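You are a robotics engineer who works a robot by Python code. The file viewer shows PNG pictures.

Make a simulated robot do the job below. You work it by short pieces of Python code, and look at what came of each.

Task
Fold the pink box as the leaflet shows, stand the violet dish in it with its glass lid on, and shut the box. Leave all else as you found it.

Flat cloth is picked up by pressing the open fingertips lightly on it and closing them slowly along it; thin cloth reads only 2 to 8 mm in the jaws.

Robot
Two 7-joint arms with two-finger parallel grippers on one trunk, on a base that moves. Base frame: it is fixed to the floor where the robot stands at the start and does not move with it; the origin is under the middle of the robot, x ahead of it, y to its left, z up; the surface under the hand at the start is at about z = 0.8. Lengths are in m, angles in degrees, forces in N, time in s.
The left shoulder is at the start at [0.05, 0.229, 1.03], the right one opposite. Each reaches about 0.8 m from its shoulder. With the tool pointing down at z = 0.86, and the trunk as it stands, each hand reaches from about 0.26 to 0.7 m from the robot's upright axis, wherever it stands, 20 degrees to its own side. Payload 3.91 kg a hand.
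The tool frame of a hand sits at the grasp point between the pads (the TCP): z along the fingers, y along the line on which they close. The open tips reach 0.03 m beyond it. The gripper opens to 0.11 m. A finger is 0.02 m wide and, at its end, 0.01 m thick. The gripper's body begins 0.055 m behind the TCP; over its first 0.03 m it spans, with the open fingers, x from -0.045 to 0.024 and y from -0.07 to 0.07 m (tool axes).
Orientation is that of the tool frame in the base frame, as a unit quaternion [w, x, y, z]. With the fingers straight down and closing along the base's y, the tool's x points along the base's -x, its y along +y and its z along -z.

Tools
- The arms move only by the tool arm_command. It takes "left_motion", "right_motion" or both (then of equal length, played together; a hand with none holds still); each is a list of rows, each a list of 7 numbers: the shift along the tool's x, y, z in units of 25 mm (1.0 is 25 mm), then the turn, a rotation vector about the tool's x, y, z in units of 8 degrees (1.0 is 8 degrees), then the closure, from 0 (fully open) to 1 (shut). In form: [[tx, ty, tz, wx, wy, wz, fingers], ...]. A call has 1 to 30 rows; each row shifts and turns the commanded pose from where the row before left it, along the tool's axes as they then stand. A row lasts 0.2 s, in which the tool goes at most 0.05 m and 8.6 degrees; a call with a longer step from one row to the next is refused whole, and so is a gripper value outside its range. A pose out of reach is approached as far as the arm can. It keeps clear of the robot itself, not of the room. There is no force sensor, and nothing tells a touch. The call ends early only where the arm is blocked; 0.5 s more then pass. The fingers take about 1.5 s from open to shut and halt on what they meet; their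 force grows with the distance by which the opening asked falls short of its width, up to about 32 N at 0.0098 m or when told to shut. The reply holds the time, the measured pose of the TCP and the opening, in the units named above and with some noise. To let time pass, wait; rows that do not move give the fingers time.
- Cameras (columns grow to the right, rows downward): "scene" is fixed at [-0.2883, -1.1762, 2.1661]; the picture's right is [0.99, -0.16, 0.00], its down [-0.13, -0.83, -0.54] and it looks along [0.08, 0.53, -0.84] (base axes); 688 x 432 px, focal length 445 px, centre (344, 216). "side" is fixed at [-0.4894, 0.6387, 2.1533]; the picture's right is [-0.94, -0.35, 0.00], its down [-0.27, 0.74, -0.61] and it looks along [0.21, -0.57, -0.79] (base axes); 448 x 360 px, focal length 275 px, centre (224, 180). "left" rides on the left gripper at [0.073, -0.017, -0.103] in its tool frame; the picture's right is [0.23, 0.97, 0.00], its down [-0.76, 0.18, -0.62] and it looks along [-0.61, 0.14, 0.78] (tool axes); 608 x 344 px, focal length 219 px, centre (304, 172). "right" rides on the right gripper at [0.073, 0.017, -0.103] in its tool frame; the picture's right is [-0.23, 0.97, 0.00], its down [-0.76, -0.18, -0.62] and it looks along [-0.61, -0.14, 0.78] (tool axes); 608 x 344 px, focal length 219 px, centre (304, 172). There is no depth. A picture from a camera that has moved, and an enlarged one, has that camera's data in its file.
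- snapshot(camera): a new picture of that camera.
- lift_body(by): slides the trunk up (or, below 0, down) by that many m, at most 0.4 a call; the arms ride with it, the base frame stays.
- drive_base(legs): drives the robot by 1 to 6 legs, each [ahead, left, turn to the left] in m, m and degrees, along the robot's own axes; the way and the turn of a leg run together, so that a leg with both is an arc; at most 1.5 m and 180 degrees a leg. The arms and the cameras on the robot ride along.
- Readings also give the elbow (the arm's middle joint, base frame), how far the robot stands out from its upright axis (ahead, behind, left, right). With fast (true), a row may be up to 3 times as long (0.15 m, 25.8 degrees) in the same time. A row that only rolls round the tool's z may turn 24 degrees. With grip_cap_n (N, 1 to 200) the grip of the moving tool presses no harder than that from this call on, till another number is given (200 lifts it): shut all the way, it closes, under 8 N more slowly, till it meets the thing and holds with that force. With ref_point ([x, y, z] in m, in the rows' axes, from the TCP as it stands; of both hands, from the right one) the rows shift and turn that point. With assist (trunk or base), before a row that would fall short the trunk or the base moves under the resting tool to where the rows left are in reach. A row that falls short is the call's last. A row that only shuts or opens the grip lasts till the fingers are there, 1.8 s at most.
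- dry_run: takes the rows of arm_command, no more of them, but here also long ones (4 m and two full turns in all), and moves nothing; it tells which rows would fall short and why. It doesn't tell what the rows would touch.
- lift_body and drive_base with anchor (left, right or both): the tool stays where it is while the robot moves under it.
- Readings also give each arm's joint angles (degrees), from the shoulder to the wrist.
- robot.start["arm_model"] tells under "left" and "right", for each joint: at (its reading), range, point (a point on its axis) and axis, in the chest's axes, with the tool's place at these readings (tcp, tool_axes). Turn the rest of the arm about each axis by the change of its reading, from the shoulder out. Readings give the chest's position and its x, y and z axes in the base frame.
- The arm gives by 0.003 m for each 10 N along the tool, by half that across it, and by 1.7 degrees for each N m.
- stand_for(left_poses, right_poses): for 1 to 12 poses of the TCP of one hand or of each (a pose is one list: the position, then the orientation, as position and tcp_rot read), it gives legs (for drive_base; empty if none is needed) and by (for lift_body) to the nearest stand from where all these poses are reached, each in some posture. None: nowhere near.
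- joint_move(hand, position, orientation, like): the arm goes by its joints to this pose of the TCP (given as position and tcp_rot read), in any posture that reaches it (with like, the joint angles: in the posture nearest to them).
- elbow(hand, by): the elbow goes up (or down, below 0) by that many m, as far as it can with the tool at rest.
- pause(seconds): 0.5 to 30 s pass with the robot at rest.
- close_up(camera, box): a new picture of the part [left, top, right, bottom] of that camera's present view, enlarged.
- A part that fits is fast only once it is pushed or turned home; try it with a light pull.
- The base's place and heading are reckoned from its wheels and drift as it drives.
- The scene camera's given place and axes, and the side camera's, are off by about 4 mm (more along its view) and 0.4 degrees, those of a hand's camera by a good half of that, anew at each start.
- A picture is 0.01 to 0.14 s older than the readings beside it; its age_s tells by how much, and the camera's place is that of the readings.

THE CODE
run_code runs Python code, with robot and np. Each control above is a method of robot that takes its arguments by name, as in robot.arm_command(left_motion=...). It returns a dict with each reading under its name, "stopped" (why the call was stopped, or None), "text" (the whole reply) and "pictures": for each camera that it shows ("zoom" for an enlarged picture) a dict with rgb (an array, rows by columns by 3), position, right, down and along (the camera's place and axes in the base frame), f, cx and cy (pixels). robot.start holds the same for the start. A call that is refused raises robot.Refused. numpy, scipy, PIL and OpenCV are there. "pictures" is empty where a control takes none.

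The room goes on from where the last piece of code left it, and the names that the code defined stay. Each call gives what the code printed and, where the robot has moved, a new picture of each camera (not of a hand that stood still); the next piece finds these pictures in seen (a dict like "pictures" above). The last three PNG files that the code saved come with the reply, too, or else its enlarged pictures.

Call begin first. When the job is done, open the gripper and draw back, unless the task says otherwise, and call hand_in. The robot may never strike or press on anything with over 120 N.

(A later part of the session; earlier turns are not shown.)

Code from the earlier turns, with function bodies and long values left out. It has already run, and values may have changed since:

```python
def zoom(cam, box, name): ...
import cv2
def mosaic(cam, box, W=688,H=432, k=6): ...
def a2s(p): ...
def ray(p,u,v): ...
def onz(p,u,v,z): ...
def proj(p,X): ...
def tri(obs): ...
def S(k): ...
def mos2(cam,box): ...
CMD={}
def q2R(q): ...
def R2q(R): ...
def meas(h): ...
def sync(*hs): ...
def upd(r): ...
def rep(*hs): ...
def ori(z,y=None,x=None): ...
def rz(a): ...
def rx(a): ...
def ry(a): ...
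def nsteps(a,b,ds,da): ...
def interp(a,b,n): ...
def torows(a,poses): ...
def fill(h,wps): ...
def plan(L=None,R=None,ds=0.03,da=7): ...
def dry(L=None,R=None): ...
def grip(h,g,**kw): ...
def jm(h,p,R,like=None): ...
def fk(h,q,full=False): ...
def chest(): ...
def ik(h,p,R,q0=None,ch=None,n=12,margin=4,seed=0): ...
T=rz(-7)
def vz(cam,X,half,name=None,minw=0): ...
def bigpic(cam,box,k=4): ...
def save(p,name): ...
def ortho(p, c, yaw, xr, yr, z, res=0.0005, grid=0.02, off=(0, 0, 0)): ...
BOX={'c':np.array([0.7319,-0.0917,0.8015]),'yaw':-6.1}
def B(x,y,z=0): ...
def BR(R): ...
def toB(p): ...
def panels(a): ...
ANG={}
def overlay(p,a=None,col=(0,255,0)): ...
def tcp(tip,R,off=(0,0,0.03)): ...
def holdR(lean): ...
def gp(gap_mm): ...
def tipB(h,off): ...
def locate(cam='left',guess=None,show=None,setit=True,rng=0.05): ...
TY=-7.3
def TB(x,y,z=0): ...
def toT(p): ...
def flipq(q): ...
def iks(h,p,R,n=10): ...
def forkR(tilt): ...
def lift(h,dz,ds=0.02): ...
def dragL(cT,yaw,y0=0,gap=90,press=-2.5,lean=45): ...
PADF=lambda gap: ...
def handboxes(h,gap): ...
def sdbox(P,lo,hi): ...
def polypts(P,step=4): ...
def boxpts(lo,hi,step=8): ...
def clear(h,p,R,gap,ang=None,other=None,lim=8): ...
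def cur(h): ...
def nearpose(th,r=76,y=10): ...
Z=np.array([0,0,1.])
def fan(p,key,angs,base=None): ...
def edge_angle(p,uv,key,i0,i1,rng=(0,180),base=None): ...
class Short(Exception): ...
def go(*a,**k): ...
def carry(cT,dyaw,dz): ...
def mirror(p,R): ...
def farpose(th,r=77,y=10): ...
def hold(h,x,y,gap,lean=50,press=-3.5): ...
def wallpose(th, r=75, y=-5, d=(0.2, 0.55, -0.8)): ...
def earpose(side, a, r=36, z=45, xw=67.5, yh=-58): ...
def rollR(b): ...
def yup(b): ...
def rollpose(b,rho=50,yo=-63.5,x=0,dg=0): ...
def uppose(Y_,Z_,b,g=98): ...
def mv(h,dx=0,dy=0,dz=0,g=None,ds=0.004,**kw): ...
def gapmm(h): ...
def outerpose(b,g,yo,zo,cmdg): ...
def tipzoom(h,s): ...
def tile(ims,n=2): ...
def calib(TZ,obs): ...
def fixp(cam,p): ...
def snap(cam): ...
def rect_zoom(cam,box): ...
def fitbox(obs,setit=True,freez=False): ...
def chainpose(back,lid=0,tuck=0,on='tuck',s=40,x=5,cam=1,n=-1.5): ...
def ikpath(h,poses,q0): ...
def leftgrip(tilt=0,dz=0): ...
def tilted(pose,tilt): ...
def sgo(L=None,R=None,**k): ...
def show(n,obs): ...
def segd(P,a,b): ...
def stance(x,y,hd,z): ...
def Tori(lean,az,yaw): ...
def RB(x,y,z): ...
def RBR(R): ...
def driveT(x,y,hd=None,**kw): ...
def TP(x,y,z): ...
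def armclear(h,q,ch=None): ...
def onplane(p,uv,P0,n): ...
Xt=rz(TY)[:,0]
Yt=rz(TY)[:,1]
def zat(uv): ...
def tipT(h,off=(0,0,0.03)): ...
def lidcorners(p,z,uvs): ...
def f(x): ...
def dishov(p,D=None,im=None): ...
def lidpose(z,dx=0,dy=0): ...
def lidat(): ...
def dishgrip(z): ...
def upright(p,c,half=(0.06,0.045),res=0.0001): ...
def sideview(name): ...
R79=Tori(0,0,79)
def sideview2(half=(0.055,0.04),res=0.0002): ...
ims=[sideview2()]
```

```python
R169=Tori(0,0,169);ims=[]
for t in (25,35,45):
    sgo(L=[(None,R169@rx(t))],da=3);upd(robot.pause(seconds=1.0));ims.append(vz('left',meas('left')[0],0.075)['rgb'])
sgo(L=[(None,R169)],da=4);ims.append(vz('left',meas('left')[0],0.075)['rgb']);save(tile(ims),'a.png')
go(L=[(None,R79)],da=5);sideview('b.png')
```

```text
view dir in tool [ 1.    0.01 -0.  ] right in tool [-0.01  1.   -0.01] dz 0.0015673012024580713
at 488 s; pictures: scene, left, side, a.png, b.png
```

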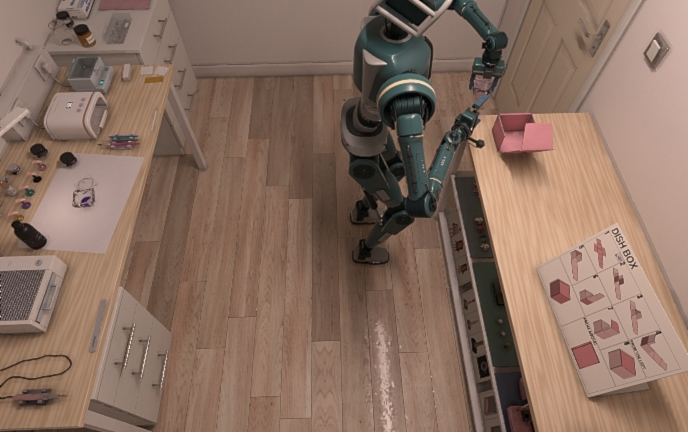

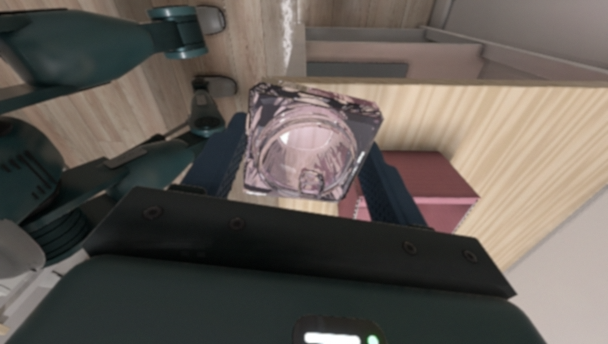

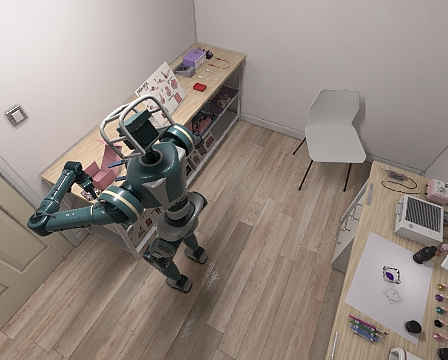

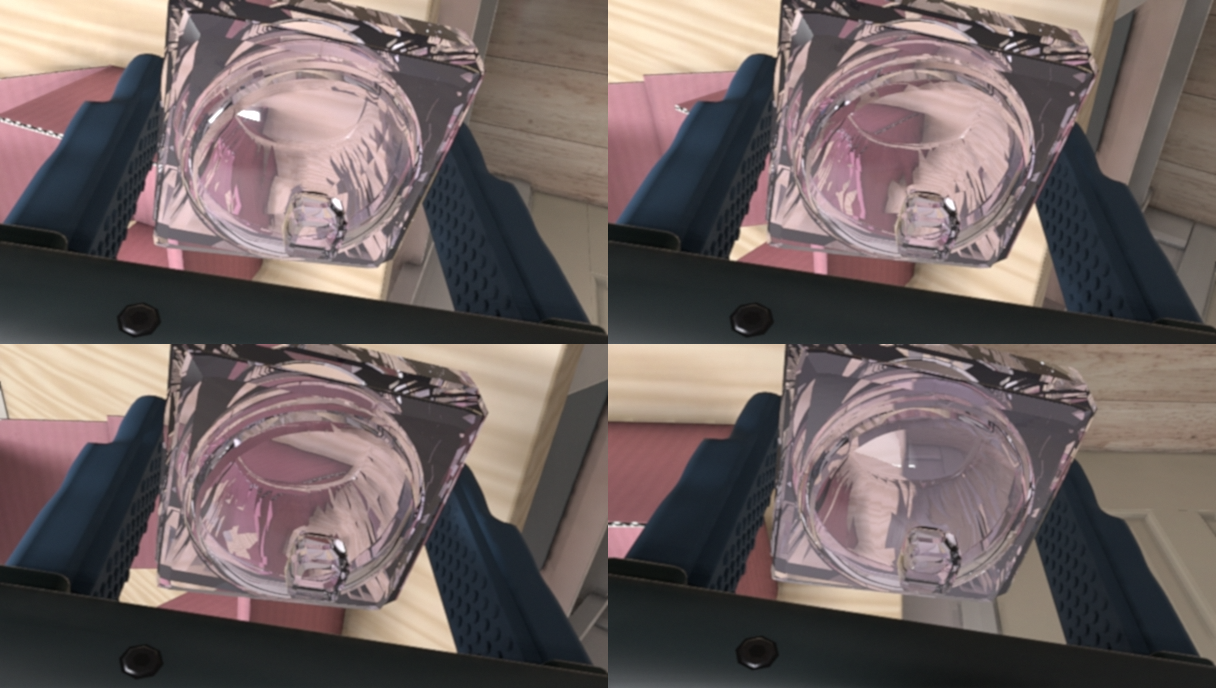

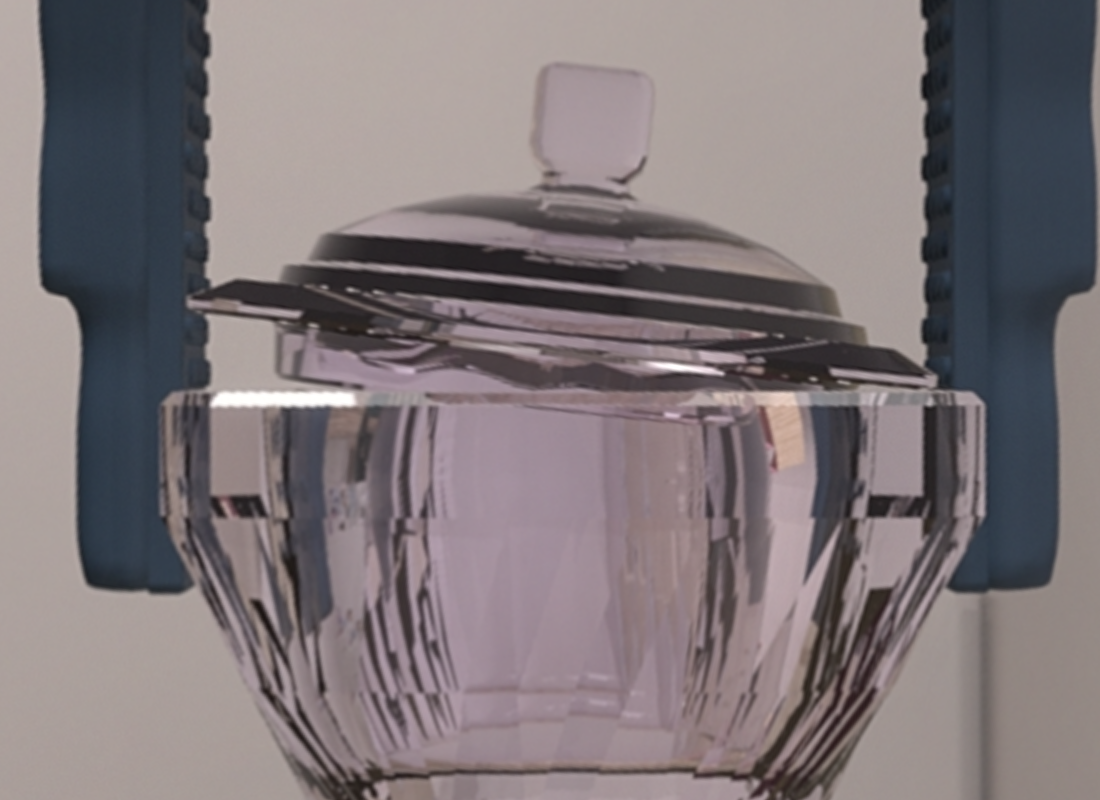

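```python
P=bigpic('left',[200,40,520,260],3);save(overlay(P),'a.png')
print('corner',toT(onz(P,(305-200)*3,(84-40)*3,0.801)))
P2=bigpic('right',[360,0,520,150],4);save(overlay(P2),'b.png')
```

```text
corner [35.4  7.2  1. ]
at 488 s; pictures: a.png, b.png
```

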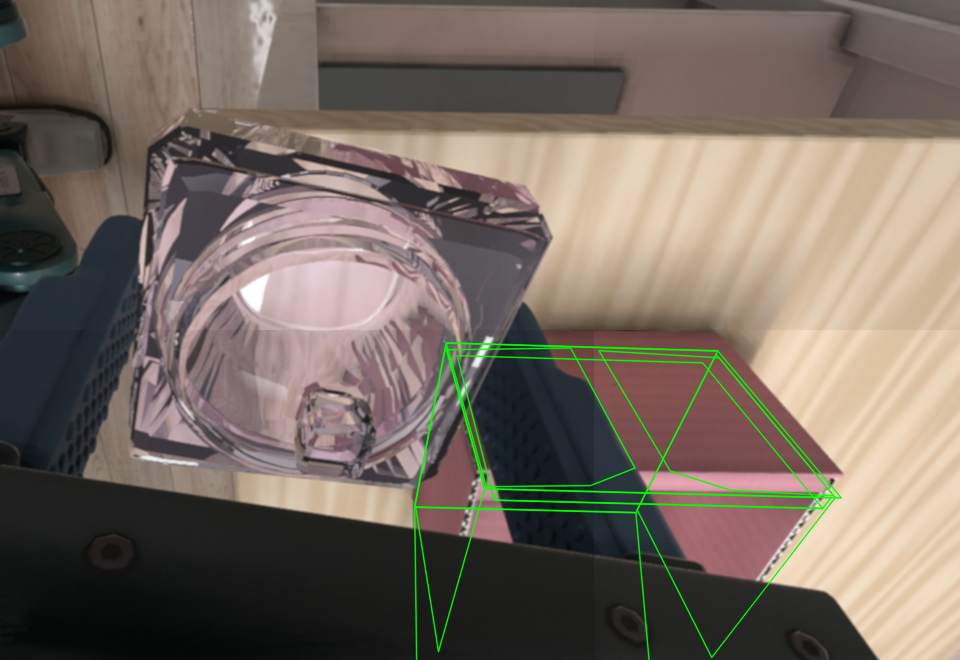

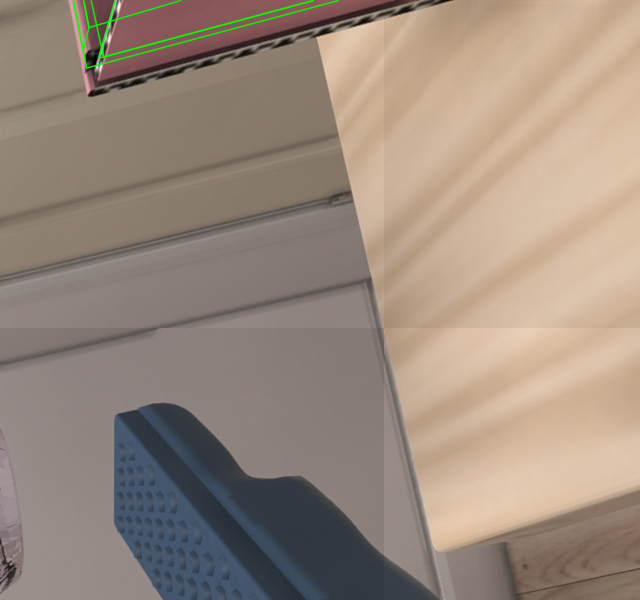

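```python
cor=toT(onz(P2,436,551,0.801));print(cor)
fitbox([(P,(-67,-63,98),(843,472)),(P,(-67,-63,0),(719,331)),(P2,(67,-63,98),(90,96))])
print(toT(BOX['c']))
DC=cor[:2]+[50,-45];R120=Tori(0,0,120)
def dpose(z): return tcp(TB(DC[0],DC[1],z),R120),R120
print(clear('left',*dpose(21),90))
pr=CMD['right'][0]
sgo(R=[(pr-0.06*Xt-0.01*Yt,)])
go(L=[dpose(130),dpose(32)],ds=0.012,da=4)
for z in (26,23.5,22,20.5,19):
    go(L=[dpose(z)]);m=tipT('left');print(z,m)
    if m[2]-z>1.5: break
grip('left',gp(92));DP=meas('left')
go(L=[(CMD['left'][0]+0.075*Z,)],ds=0.015)
sgo(R=[(np.r_[CMD['right'][0][:2],0.862],)]);rep()
DCw=DP[0].copy();DCw[2]=0.8415
def tableview(name):
    u,v_=proj(snap('right'),DCw)
    P=bigpic('right',[int(u-50),int(v_-55),int(u+45),int(v_+55)],6);d=DCw-P['position'];print('az',np.degrees(np.arctan2(d[1],d[0]))-TY,'dz',-d[2])
    im=upright(P,DCw,half=(0.06,0.045));save(im,name);return im
tableview('a.png')
```

```text
[-2.5  2.2  1. ]
fit [ 0.59  3.72  5.34 -0.  ] res mm [ 0.9  1.3 -1.2 -1.1 -0.7 -0.2]
[ 170.1 -146.2    1.7]
[]
26 [ 47.2 -43.9  24.4]
23.5 [ 47.  -43.9  23.1]
22 [ 48.1 -44.3  21.8]
20.5 [ 48.1 -44.2  21.8]
19 [ 48.  -44.2  21.8]
left p [0.4641 0.0456 0.9211] err mm [-0.5 -2.8 -2.9] rot err [-0.1 -0.2 -0. ] z [ 0. -0. -1.] y [0.92 0.39 0.  ] gap 0.0922 q [76.9, 27.6, -90.1, 101.3, 77.2, -86.2, 12.9]
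right p [ 0.3334 -0.0526  0.8631] err mm [1.1 3.7 1.1] rot err [ 0.1 -0.2 -0.1] z [0.74 0.67 0.  ] y [ 0.  0. -1.] gap 0.1095 q [-30.3, 14.9, -20.0, 114.1, -67.2, 25.4, -22.9]
t 500.0 base [0.0303, 0.0194, -6.0] chest [0.0309, 0.0177, 1.1996] out [0.488, 0.295, 0.409, 0.364]
az 62.005799267091085 dz 0.004371729066200869
at 500 s; pictures: scene, right, left, side, a.png
```

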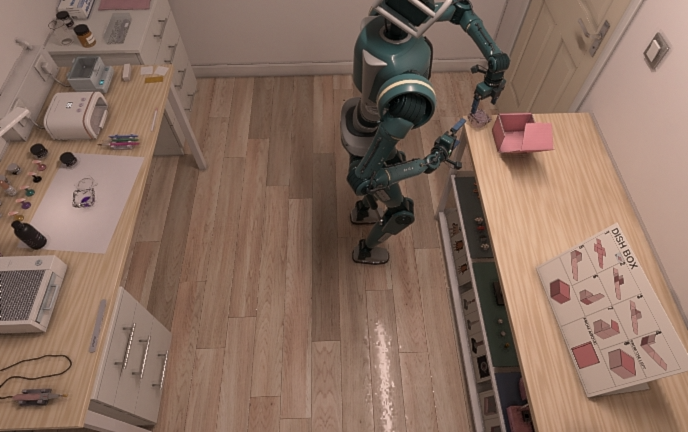

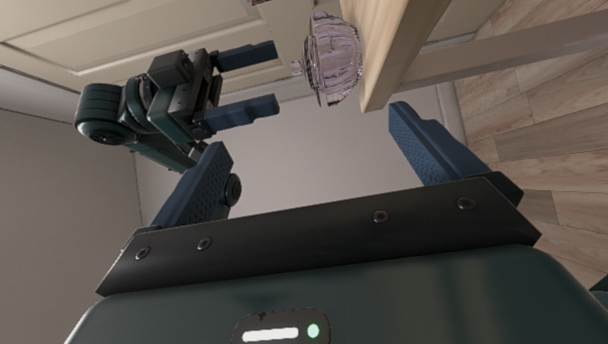

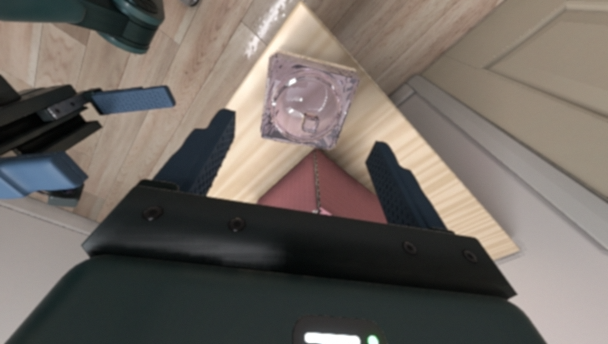

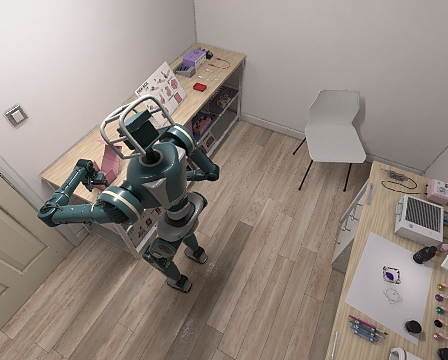

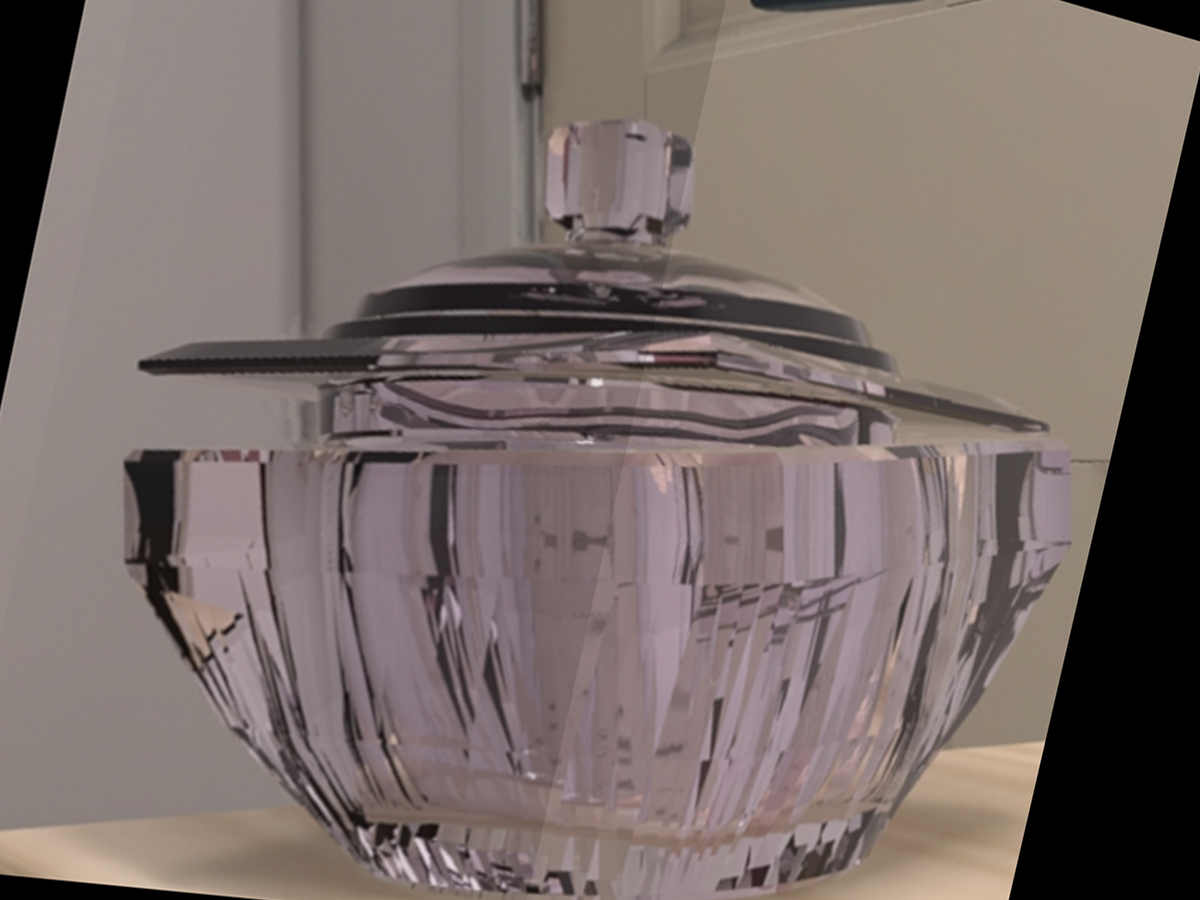

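```python
grip('left',1,grip_cap_n=20)
yl=R120[:,1]
def presspose(z,dy=-3): return tcp(np.r_[DCw[:2]+yl[:2]*dy/1000,0.8+z/1000],R120),R120
go(L=[presspose(82)],ds=0.008)
for z in (77,75,73,71,69):
    go(L=[presspose(z)]);print(z,tipT('left'))
tableview('a.png');
```

```text
77 [ 43.4 -47.8  76. ]
75 [ 43.1 -49.6  75.1]
73 [ 43.3 -49.4  75. ]
71 [ 43.2 -49.5  74.8]
69 [ 43.3 -49.4  74.6]
az 62.00087862225755 dz 0.006670533438053017
at 507 s; pictures: scene, left, side, a.png
```

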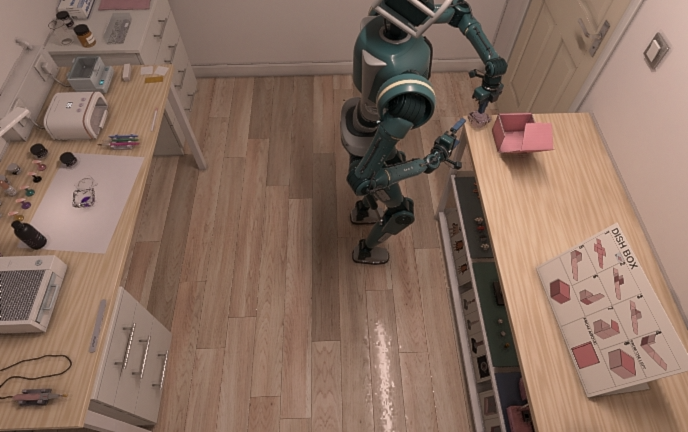

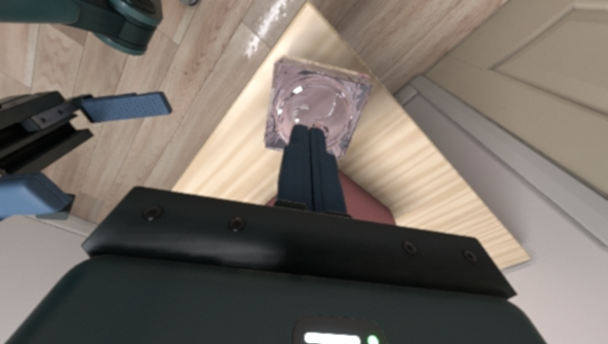

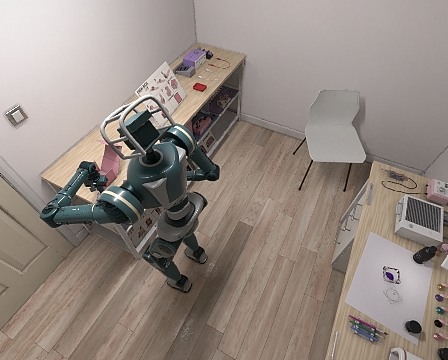

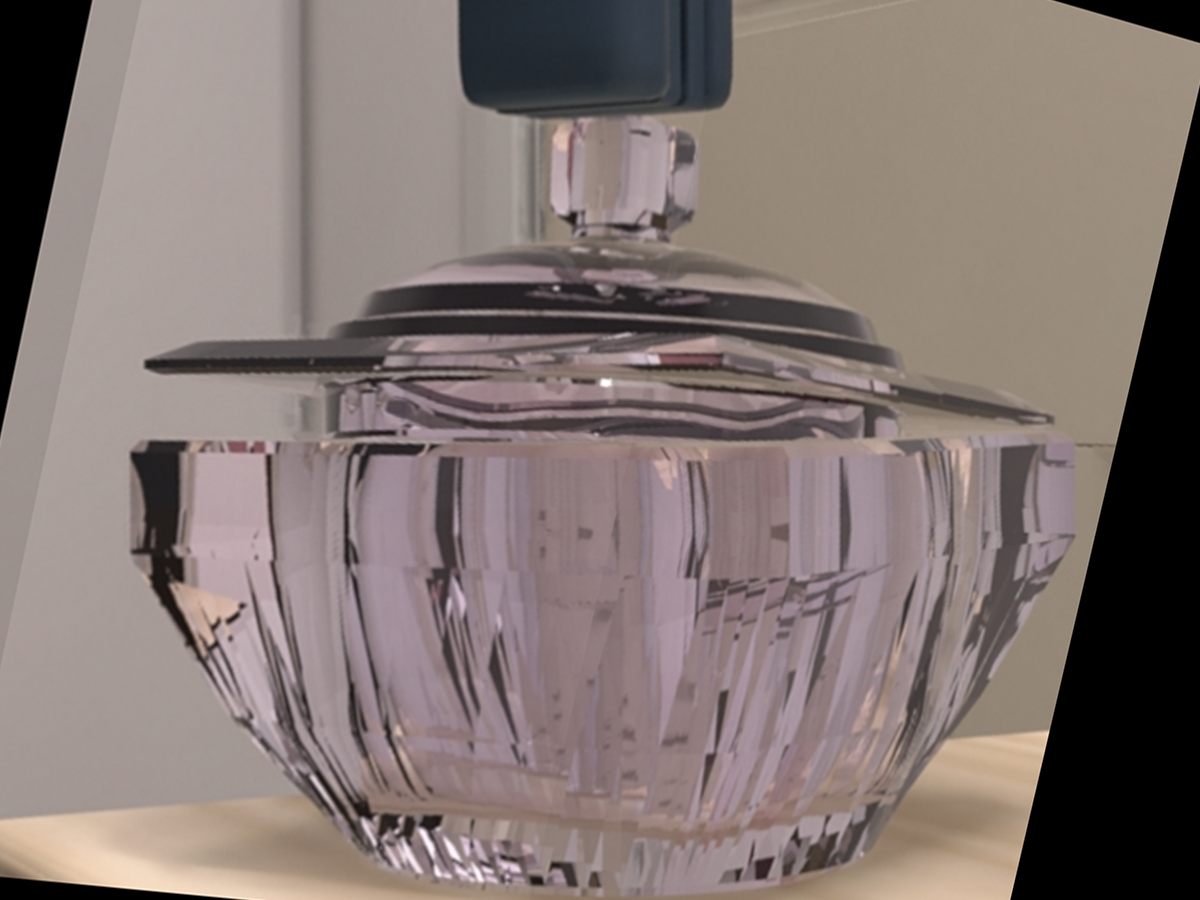

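```python
xl=R120[:,0]
def ppose(z,dx,dy): p,R=presspose(z,-3+dy);return p+xl*dx/1000,R
for z,dx,dy in ((72,0,0),(72,0,2),(72,0,3.5),(72,1.5,2),(72,-1.5,2),(72,0,0),(72,0,-2),(72,0,1)):
    go(L=[ppose(z,dx,dy)]);m=meas('left');t=m[0]+m[1][:,2]*0.03-DCw
    print((z,dx,dy),round(t@xl*1000,1),round(t@yl*1000,1),tipT('left')[2])
tableview('a.png');
```

```text
(72, 0, 0) -2.0 -4.3 74.6
(72, 0, 2) -2.2 -4.1 74.3
(72, 0, 3.5) -1.7 -3.1 73.0
(72, 1.5, 2) -1.5 -3.0 74.7
(72, -1.5, 2) -2.6 -4.3 73.7
(72, 0, 0) -1.2 -4.1 73.7
(72, 0, -2) -1.2 -4.3 73.7
(72, 0, 1) -1.2 -3.9 73.7
az 62.03551819313803 dz 0.006770533438053006
at 510 s; pictures: scene, side, a.png
```

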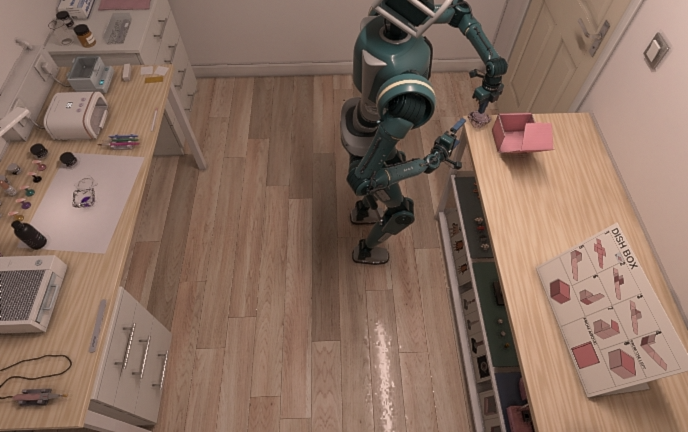

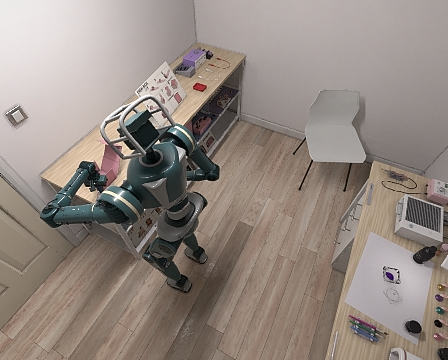

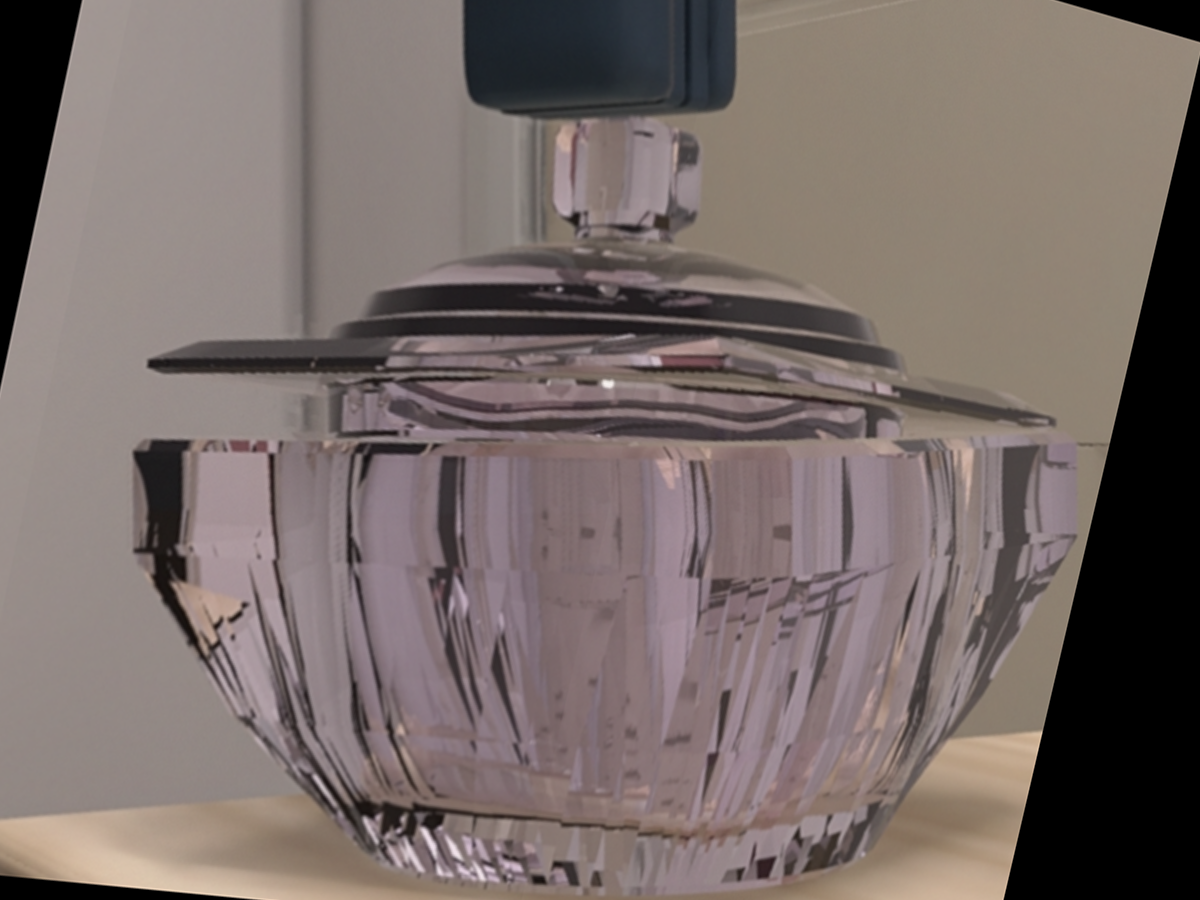

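```python
import inspect
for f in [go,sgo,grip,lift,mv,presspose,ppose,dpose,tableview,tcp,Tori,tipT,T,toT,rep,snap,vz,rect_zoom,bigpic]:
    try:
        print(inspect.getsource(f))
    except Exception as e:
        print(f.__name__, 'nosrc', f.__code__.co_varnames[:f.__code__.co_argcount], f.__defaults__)
rep()
print(DCw, R120, yl)
tableview('a.png')
```

```text
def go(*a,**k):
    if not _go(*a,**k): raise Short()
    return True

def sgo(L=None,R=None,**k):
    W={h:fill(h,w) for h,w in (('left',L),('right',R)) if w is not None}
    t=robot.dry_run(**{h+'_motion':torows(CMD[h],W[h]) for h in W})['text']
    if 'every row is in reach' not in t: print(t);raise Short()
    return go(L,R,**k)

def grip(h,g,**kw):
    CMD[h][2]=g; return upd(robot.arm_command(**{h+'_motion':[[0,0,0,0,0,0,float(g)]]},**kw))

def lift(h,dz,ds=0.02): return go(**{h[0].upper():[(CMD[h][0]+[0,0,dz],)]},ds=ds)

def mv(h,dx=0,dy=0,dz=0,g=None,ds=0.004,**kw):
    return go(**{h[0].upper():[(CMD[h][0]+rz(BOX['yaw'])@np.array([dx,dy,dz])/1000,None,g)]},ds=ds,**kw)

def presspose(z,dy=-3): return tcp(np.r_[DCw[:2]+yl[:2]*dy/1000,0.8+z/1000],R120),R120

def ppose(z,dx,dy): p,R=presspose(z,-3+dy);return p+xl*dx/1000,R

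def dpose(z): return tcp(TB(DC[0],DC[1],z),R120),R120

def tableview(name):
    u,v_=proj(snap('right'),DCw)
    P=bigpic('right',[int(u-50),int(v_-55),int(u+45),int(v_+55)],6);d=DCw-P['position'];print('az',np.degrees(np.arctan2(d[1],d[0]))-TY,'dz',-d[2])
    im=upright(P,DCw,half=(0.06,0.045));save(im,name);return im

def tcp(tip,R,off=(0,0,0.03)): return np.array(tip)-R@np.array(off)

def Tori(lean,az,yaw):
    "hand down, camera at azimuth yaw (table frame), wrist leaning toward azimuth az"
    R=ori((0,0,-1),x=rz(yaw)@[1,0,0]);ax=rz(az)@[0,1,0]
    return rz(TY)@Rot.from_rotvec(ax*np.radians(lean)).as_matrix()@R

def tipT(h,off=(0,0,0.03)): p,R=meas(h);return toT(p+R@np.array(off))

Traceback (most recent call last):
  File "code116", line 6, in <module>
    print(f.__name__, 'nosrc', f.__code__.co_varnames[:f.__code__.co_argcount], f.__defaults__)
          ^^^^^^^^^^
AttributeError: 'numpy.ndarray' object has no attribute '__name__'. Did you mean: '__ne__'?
at 510 s; pictures: none, as the robot has not moved
```

```python
print(T)
rep()
print(DCw, R120, yl,xl, BOX, ANG)
tableview('a.png')
```

```text
[[ 0.9925  0.1219  0.    ]
 [-0.1219  0.9925 -0.    ]
 [-0.      0.      1.    ]]
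left p [0.4597 0.0432 0.9037] err mm [-1.3 -1.8  1.7] rot err [-0.1  0.1 -0.1] z [-0. -0. -1.] y [ 0.92  0.38 -0.  ] gap 0.0 q [74.9, 26.8, -90.9, 100.4, 75.4, -84.9, 12.9]
right p [ 0.3321 -0.0549  0.8642] err mm [-0.2  1.4  2.2] rot err [ 0.  -0.4 -0.1] z [0.74 0.67 0.  ] y [ 0.01  0.   -1.  ] gap 0.1095 q [-30.3, 15.1, -20.1, 114.3, -67.3, 25.1, -22.6]
t 510.2 base [0.0303, 0.0194, -6.0] chest [0.0308, 0.0195, 1.1996] out [0.485, 0.295, 0.406, 0.365]
[0.4628 0.0458 0.8415] [[-0.3859  0.9225  0.    ]
 [ 0.9225  0.3859  0.    ]
 [ 0.      0.     -1.    ]] [0.9225 0.3859 0.    ] [-0.3859  0.9225  0.    ] {'c': array([ 0.573 , -0.0698,  0.8017]), 'yaw': np.float64(178.04367413447986)} {'near': 90, 'far': 90, 'nearear': 88, 'farear': 87, 'front': 90, 'strip': 90, 'inner': 90, 'back': 52, 'lid': 0, 'tuck': 86}
az 62.03551819313803 dz 0.006770533438053006
at 510 s; pictures: a.png
```

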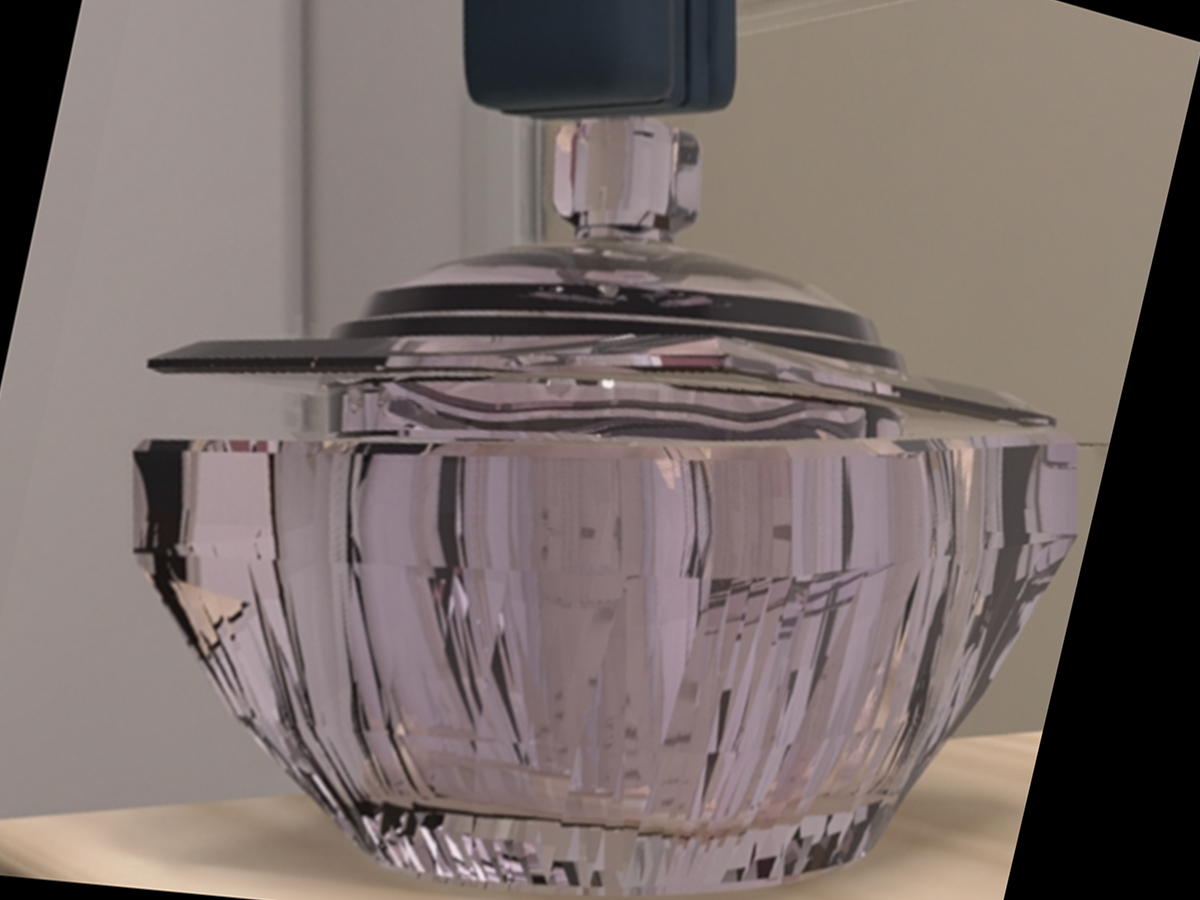

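```python
go(L=[(presspose(110)[0],R120)],ds=0.01)
grip('left',gp(32),grip_cap_n=12)
rep()
tableview('a.png')
save(snap('left'),'b.png')
```

```text
left p [0.4607 0.0456 0.9378] err mm [ 0.7  1.  -2.2] rot err [-0.2 -0.  -0.1] z [ 0. -0. -1.] y [ 0.92  0.38 -0.  ] gap 0.0322 q [78.1, 27.7, -89.2, 102.5, 78.7, -87.6, 13.6]
right p [ 0.3328 -0.0549  0.8639] err mm [0.5 1.4 1.9] rot err [ 0.  -0.4 -0.1] z [0.74 0.67 0.  ] y [ 0.01  0.   -1.  ] gap 0.1095 q [-30.3, 14.7, -19.9, 113.7, -66.9, 25.7, -23.3]
t 512.0 base [0.0303, 0.0194, -6.0] chest [0.0308, 0.019, 1.2036] out [0.485, 0.295, 0.41, 0.363]
az 61.83093029273476 dz 0.005670533438053016
at 512 s; pictures: scene, left, side, a.png, b.png
```

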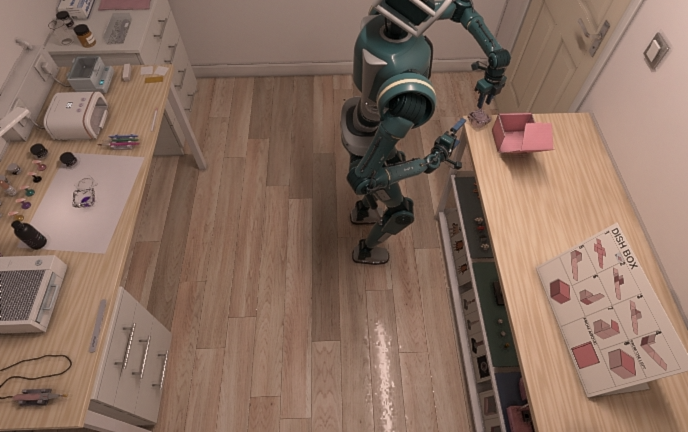

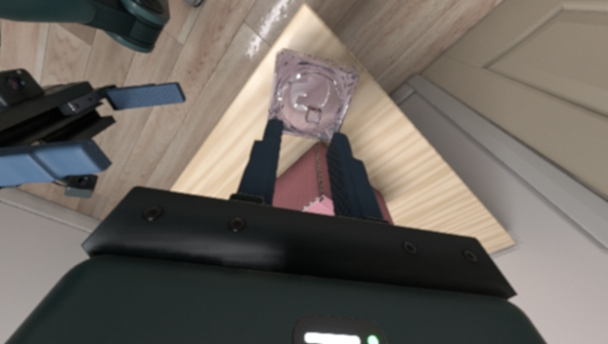

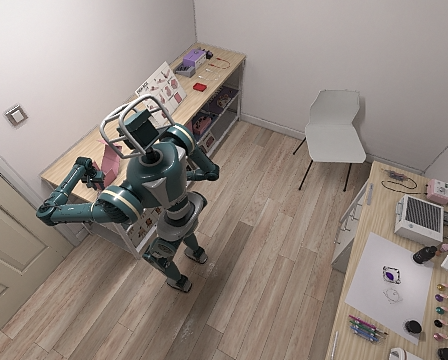

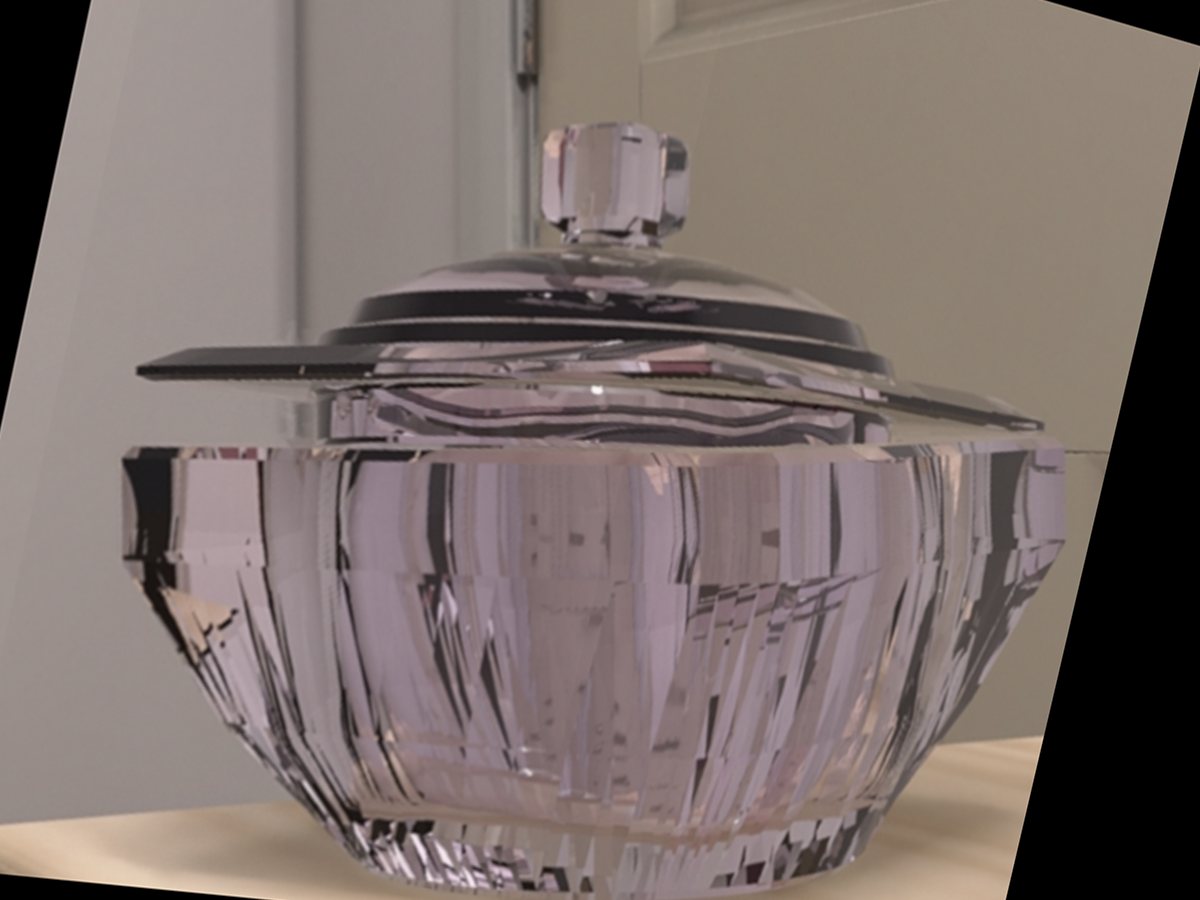

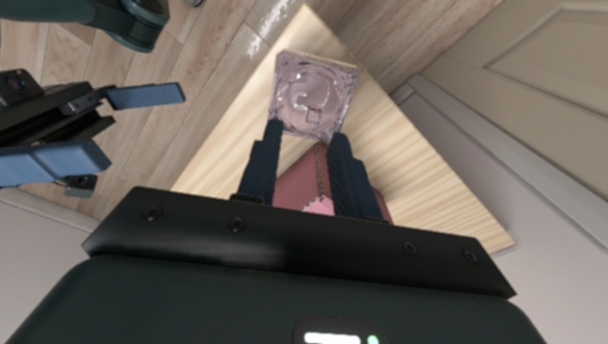

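```python
def lp(z,dx=0,dy=0,R=None):
    R=R120 if R is None else R
    return tcp(np.r_[DCw[:2]+yl[:2]*dy/1000+xl[:2]*dx/1000,0.8+z/1000],R),R
def lrel():
    p,R=meas('left');t=p+R@[0,0,0.03];d=(t-DCw)*1000
    return np.round([d@xl,d@yl,(t[2]-0.8)*1000],1)
go(L=[lp(85,0,1)],ds=0.01);go(L=[lp(66,0,1)],ds=0.004)
print(lrel())
tableview('a.png')
p=snap('left');u,v=proj(p,DCw)
P=bigpic('left',[int(u-90),int(v-80),int(u+90),int(v+70)],6);save(P,'b.png')
```

```text
[-0.7  0.9 64.7]
az 61.83079315717397 dz 0.005571729066200959
at 514 s; pictures: scene, left, side, a.png, b.png
```

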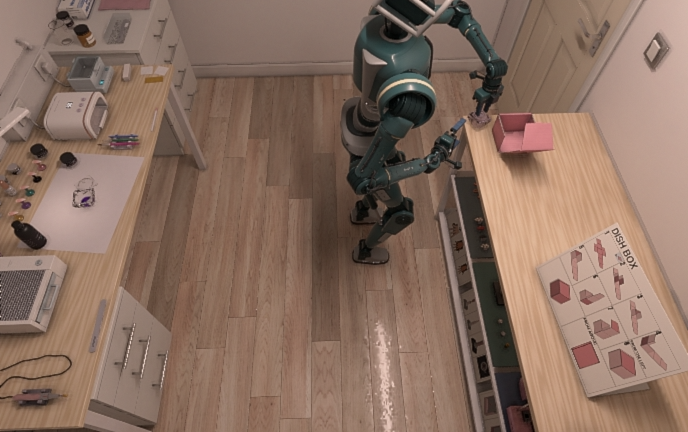

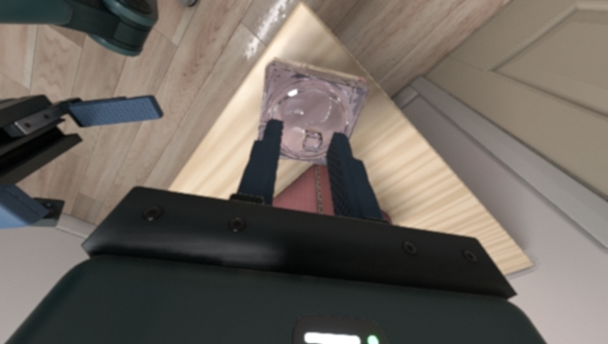

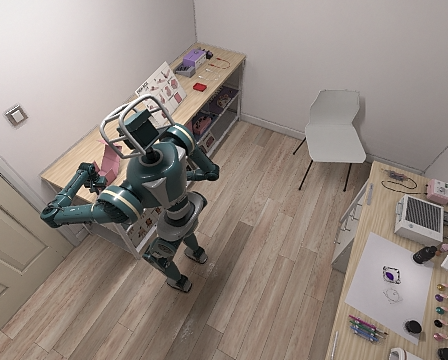

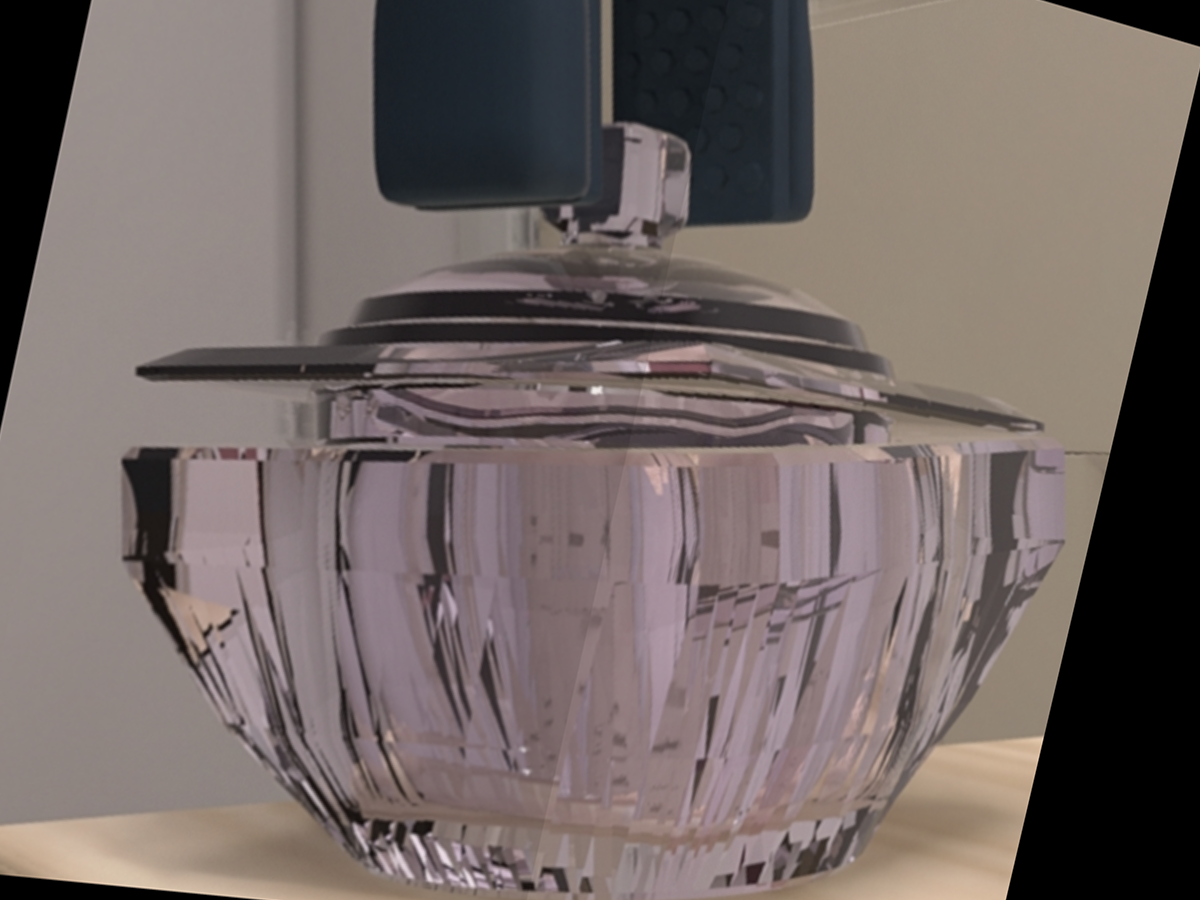

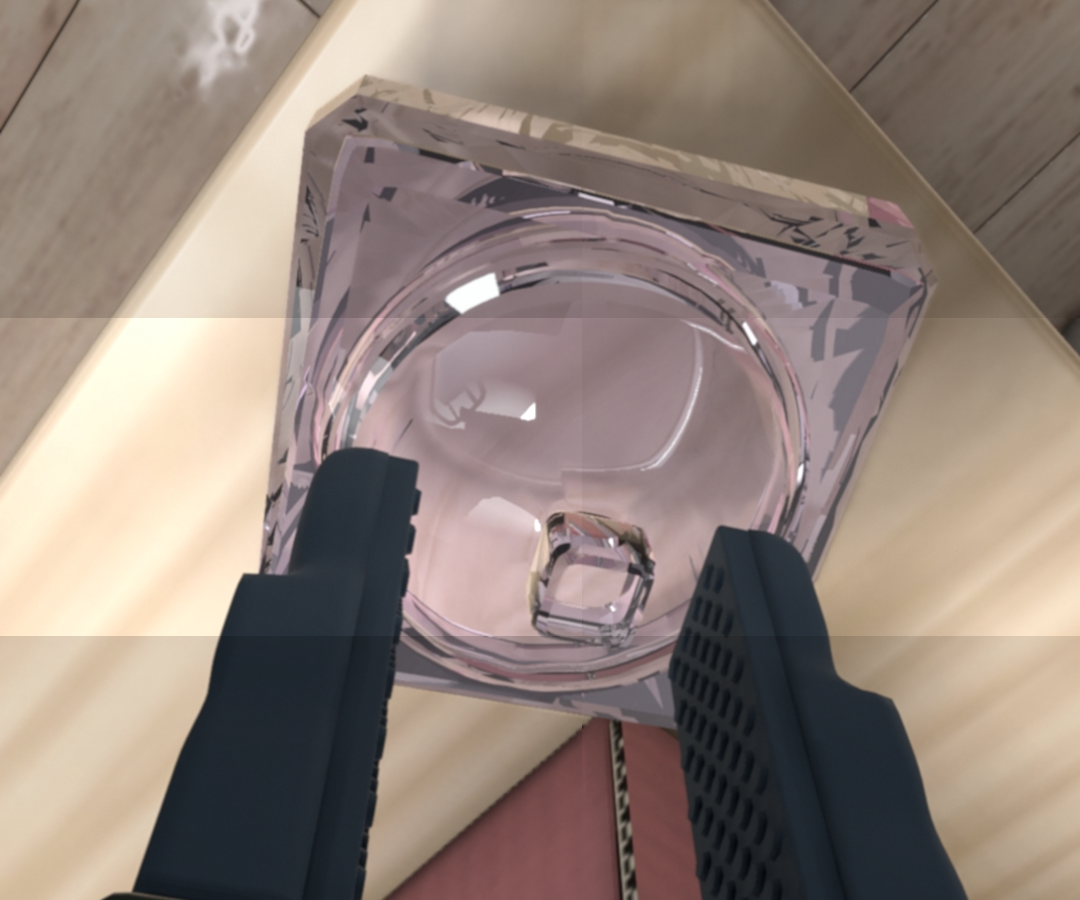

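```python
def rel(Xw): d=(np.array(Xw)-DCw)*1000;return np.round([d@xl,d@yl,(Xw[2]-0.8)*1000],1)
print('knob',rel(onz(P,592,598,0.8745)))
print('finger tips',rel(onz(P,418,461,0.8647)),rel(onz(P,721,527,0.8647)))
def topview(P,z,half=0.05,res=0.0001):
    U,V=np.meshgrid(np.arange(-half,half,res),np.arange(half,-half,-res))
    c=np.r_[DCw[:2],z]
    uv=proj(P,c+U[...,None]*yl+V[...,None]*xl).astype(np.float32)-0.5
    return cv2.remap(P['rgb'],uv[...,0],uv[...,1],cv2.INTER_CUBIC)
im=topview(P,0.8415)
for k in (-36.65,36.65):
    cv2.line(im,(int(500+k*10),0),(int(500+k*10),999),(0,255,0),1);cv2.line(im,(0,int(500+k*10)),(999,int(500+k*10)),(0,255,0),1)
save(im,'a.png')
```

```text
knob [ 3.7  4.3 74.5]
finger tips [ 10.4 -16.4  64.7] [10.1 17.7 64.7]
at 514 s; pictures: a.png
```

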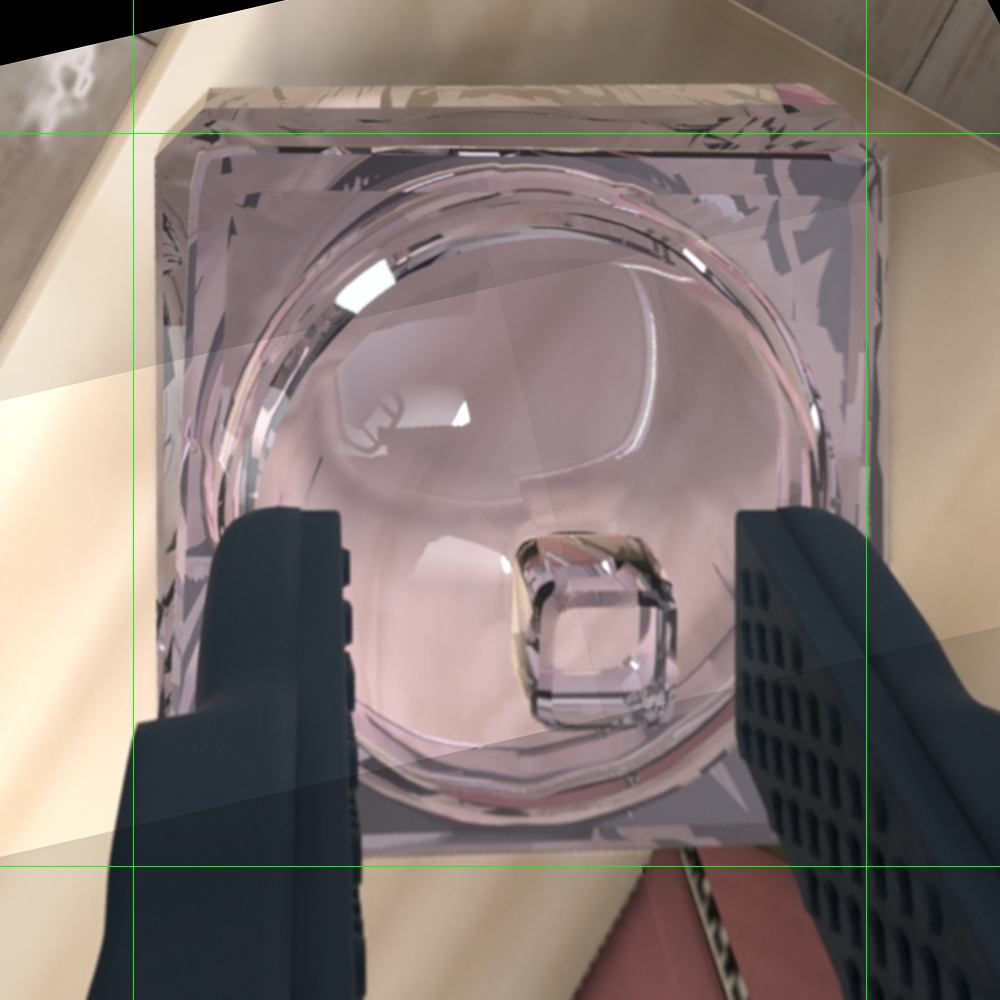

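```python
def servo(z,dx,dy,n=2,R=None,zfb=True):
    tgt=np.array([dx,dy,z],float);c=tgt+OFF
    go(L=[lp(c[2],c[0],c[1],R)],ds=0.004)
    for i in range(n):
        e=lrel()-tgt
        if not zfb: e[2]=0
        if np.abs(e).max()<0.35: break
        OFF[:]=OFF-0.8*e;c=tgt+OFF
        go(L=[lp(c[2],c[0],c[1],R)],ds=0.004)
    print('at',lrel(),'OFF',OFF.round(1))
OFF=np.zeros(3)
servo(64,1.6,4.3)
grip('left',1,grip_cap_n=7);robot.pause(seconds=0.7)
grip('left',1,grip_cap_n=14);print(gapmm('left'),lrel())
a=tableview('a.png')
servo(73,1.6,4.3)
b=tableview('b.png')
p=snap('left');u,v=proj(p,DCw)
P=bigpic('left',[int(u-90),int(v-80),int(u+90),int(v+70)],6);save(topview(P,0.8415),'c.png')
```

```text
at [ 1.6  4.9 64.7] OFF [0.8 0.6 2.1]
11.9 [ 1.7  4.3 64.9]
az 61.81347088648259 dz 0.005671729066200948
at [ 2.2  4.4 72.4] OFF [1.  0.5 1. ]
az 61.83079315717397 dz 0.005571729066200959
at 522 s; pictures: scene, left, side, a.png, b.png, c.png
```

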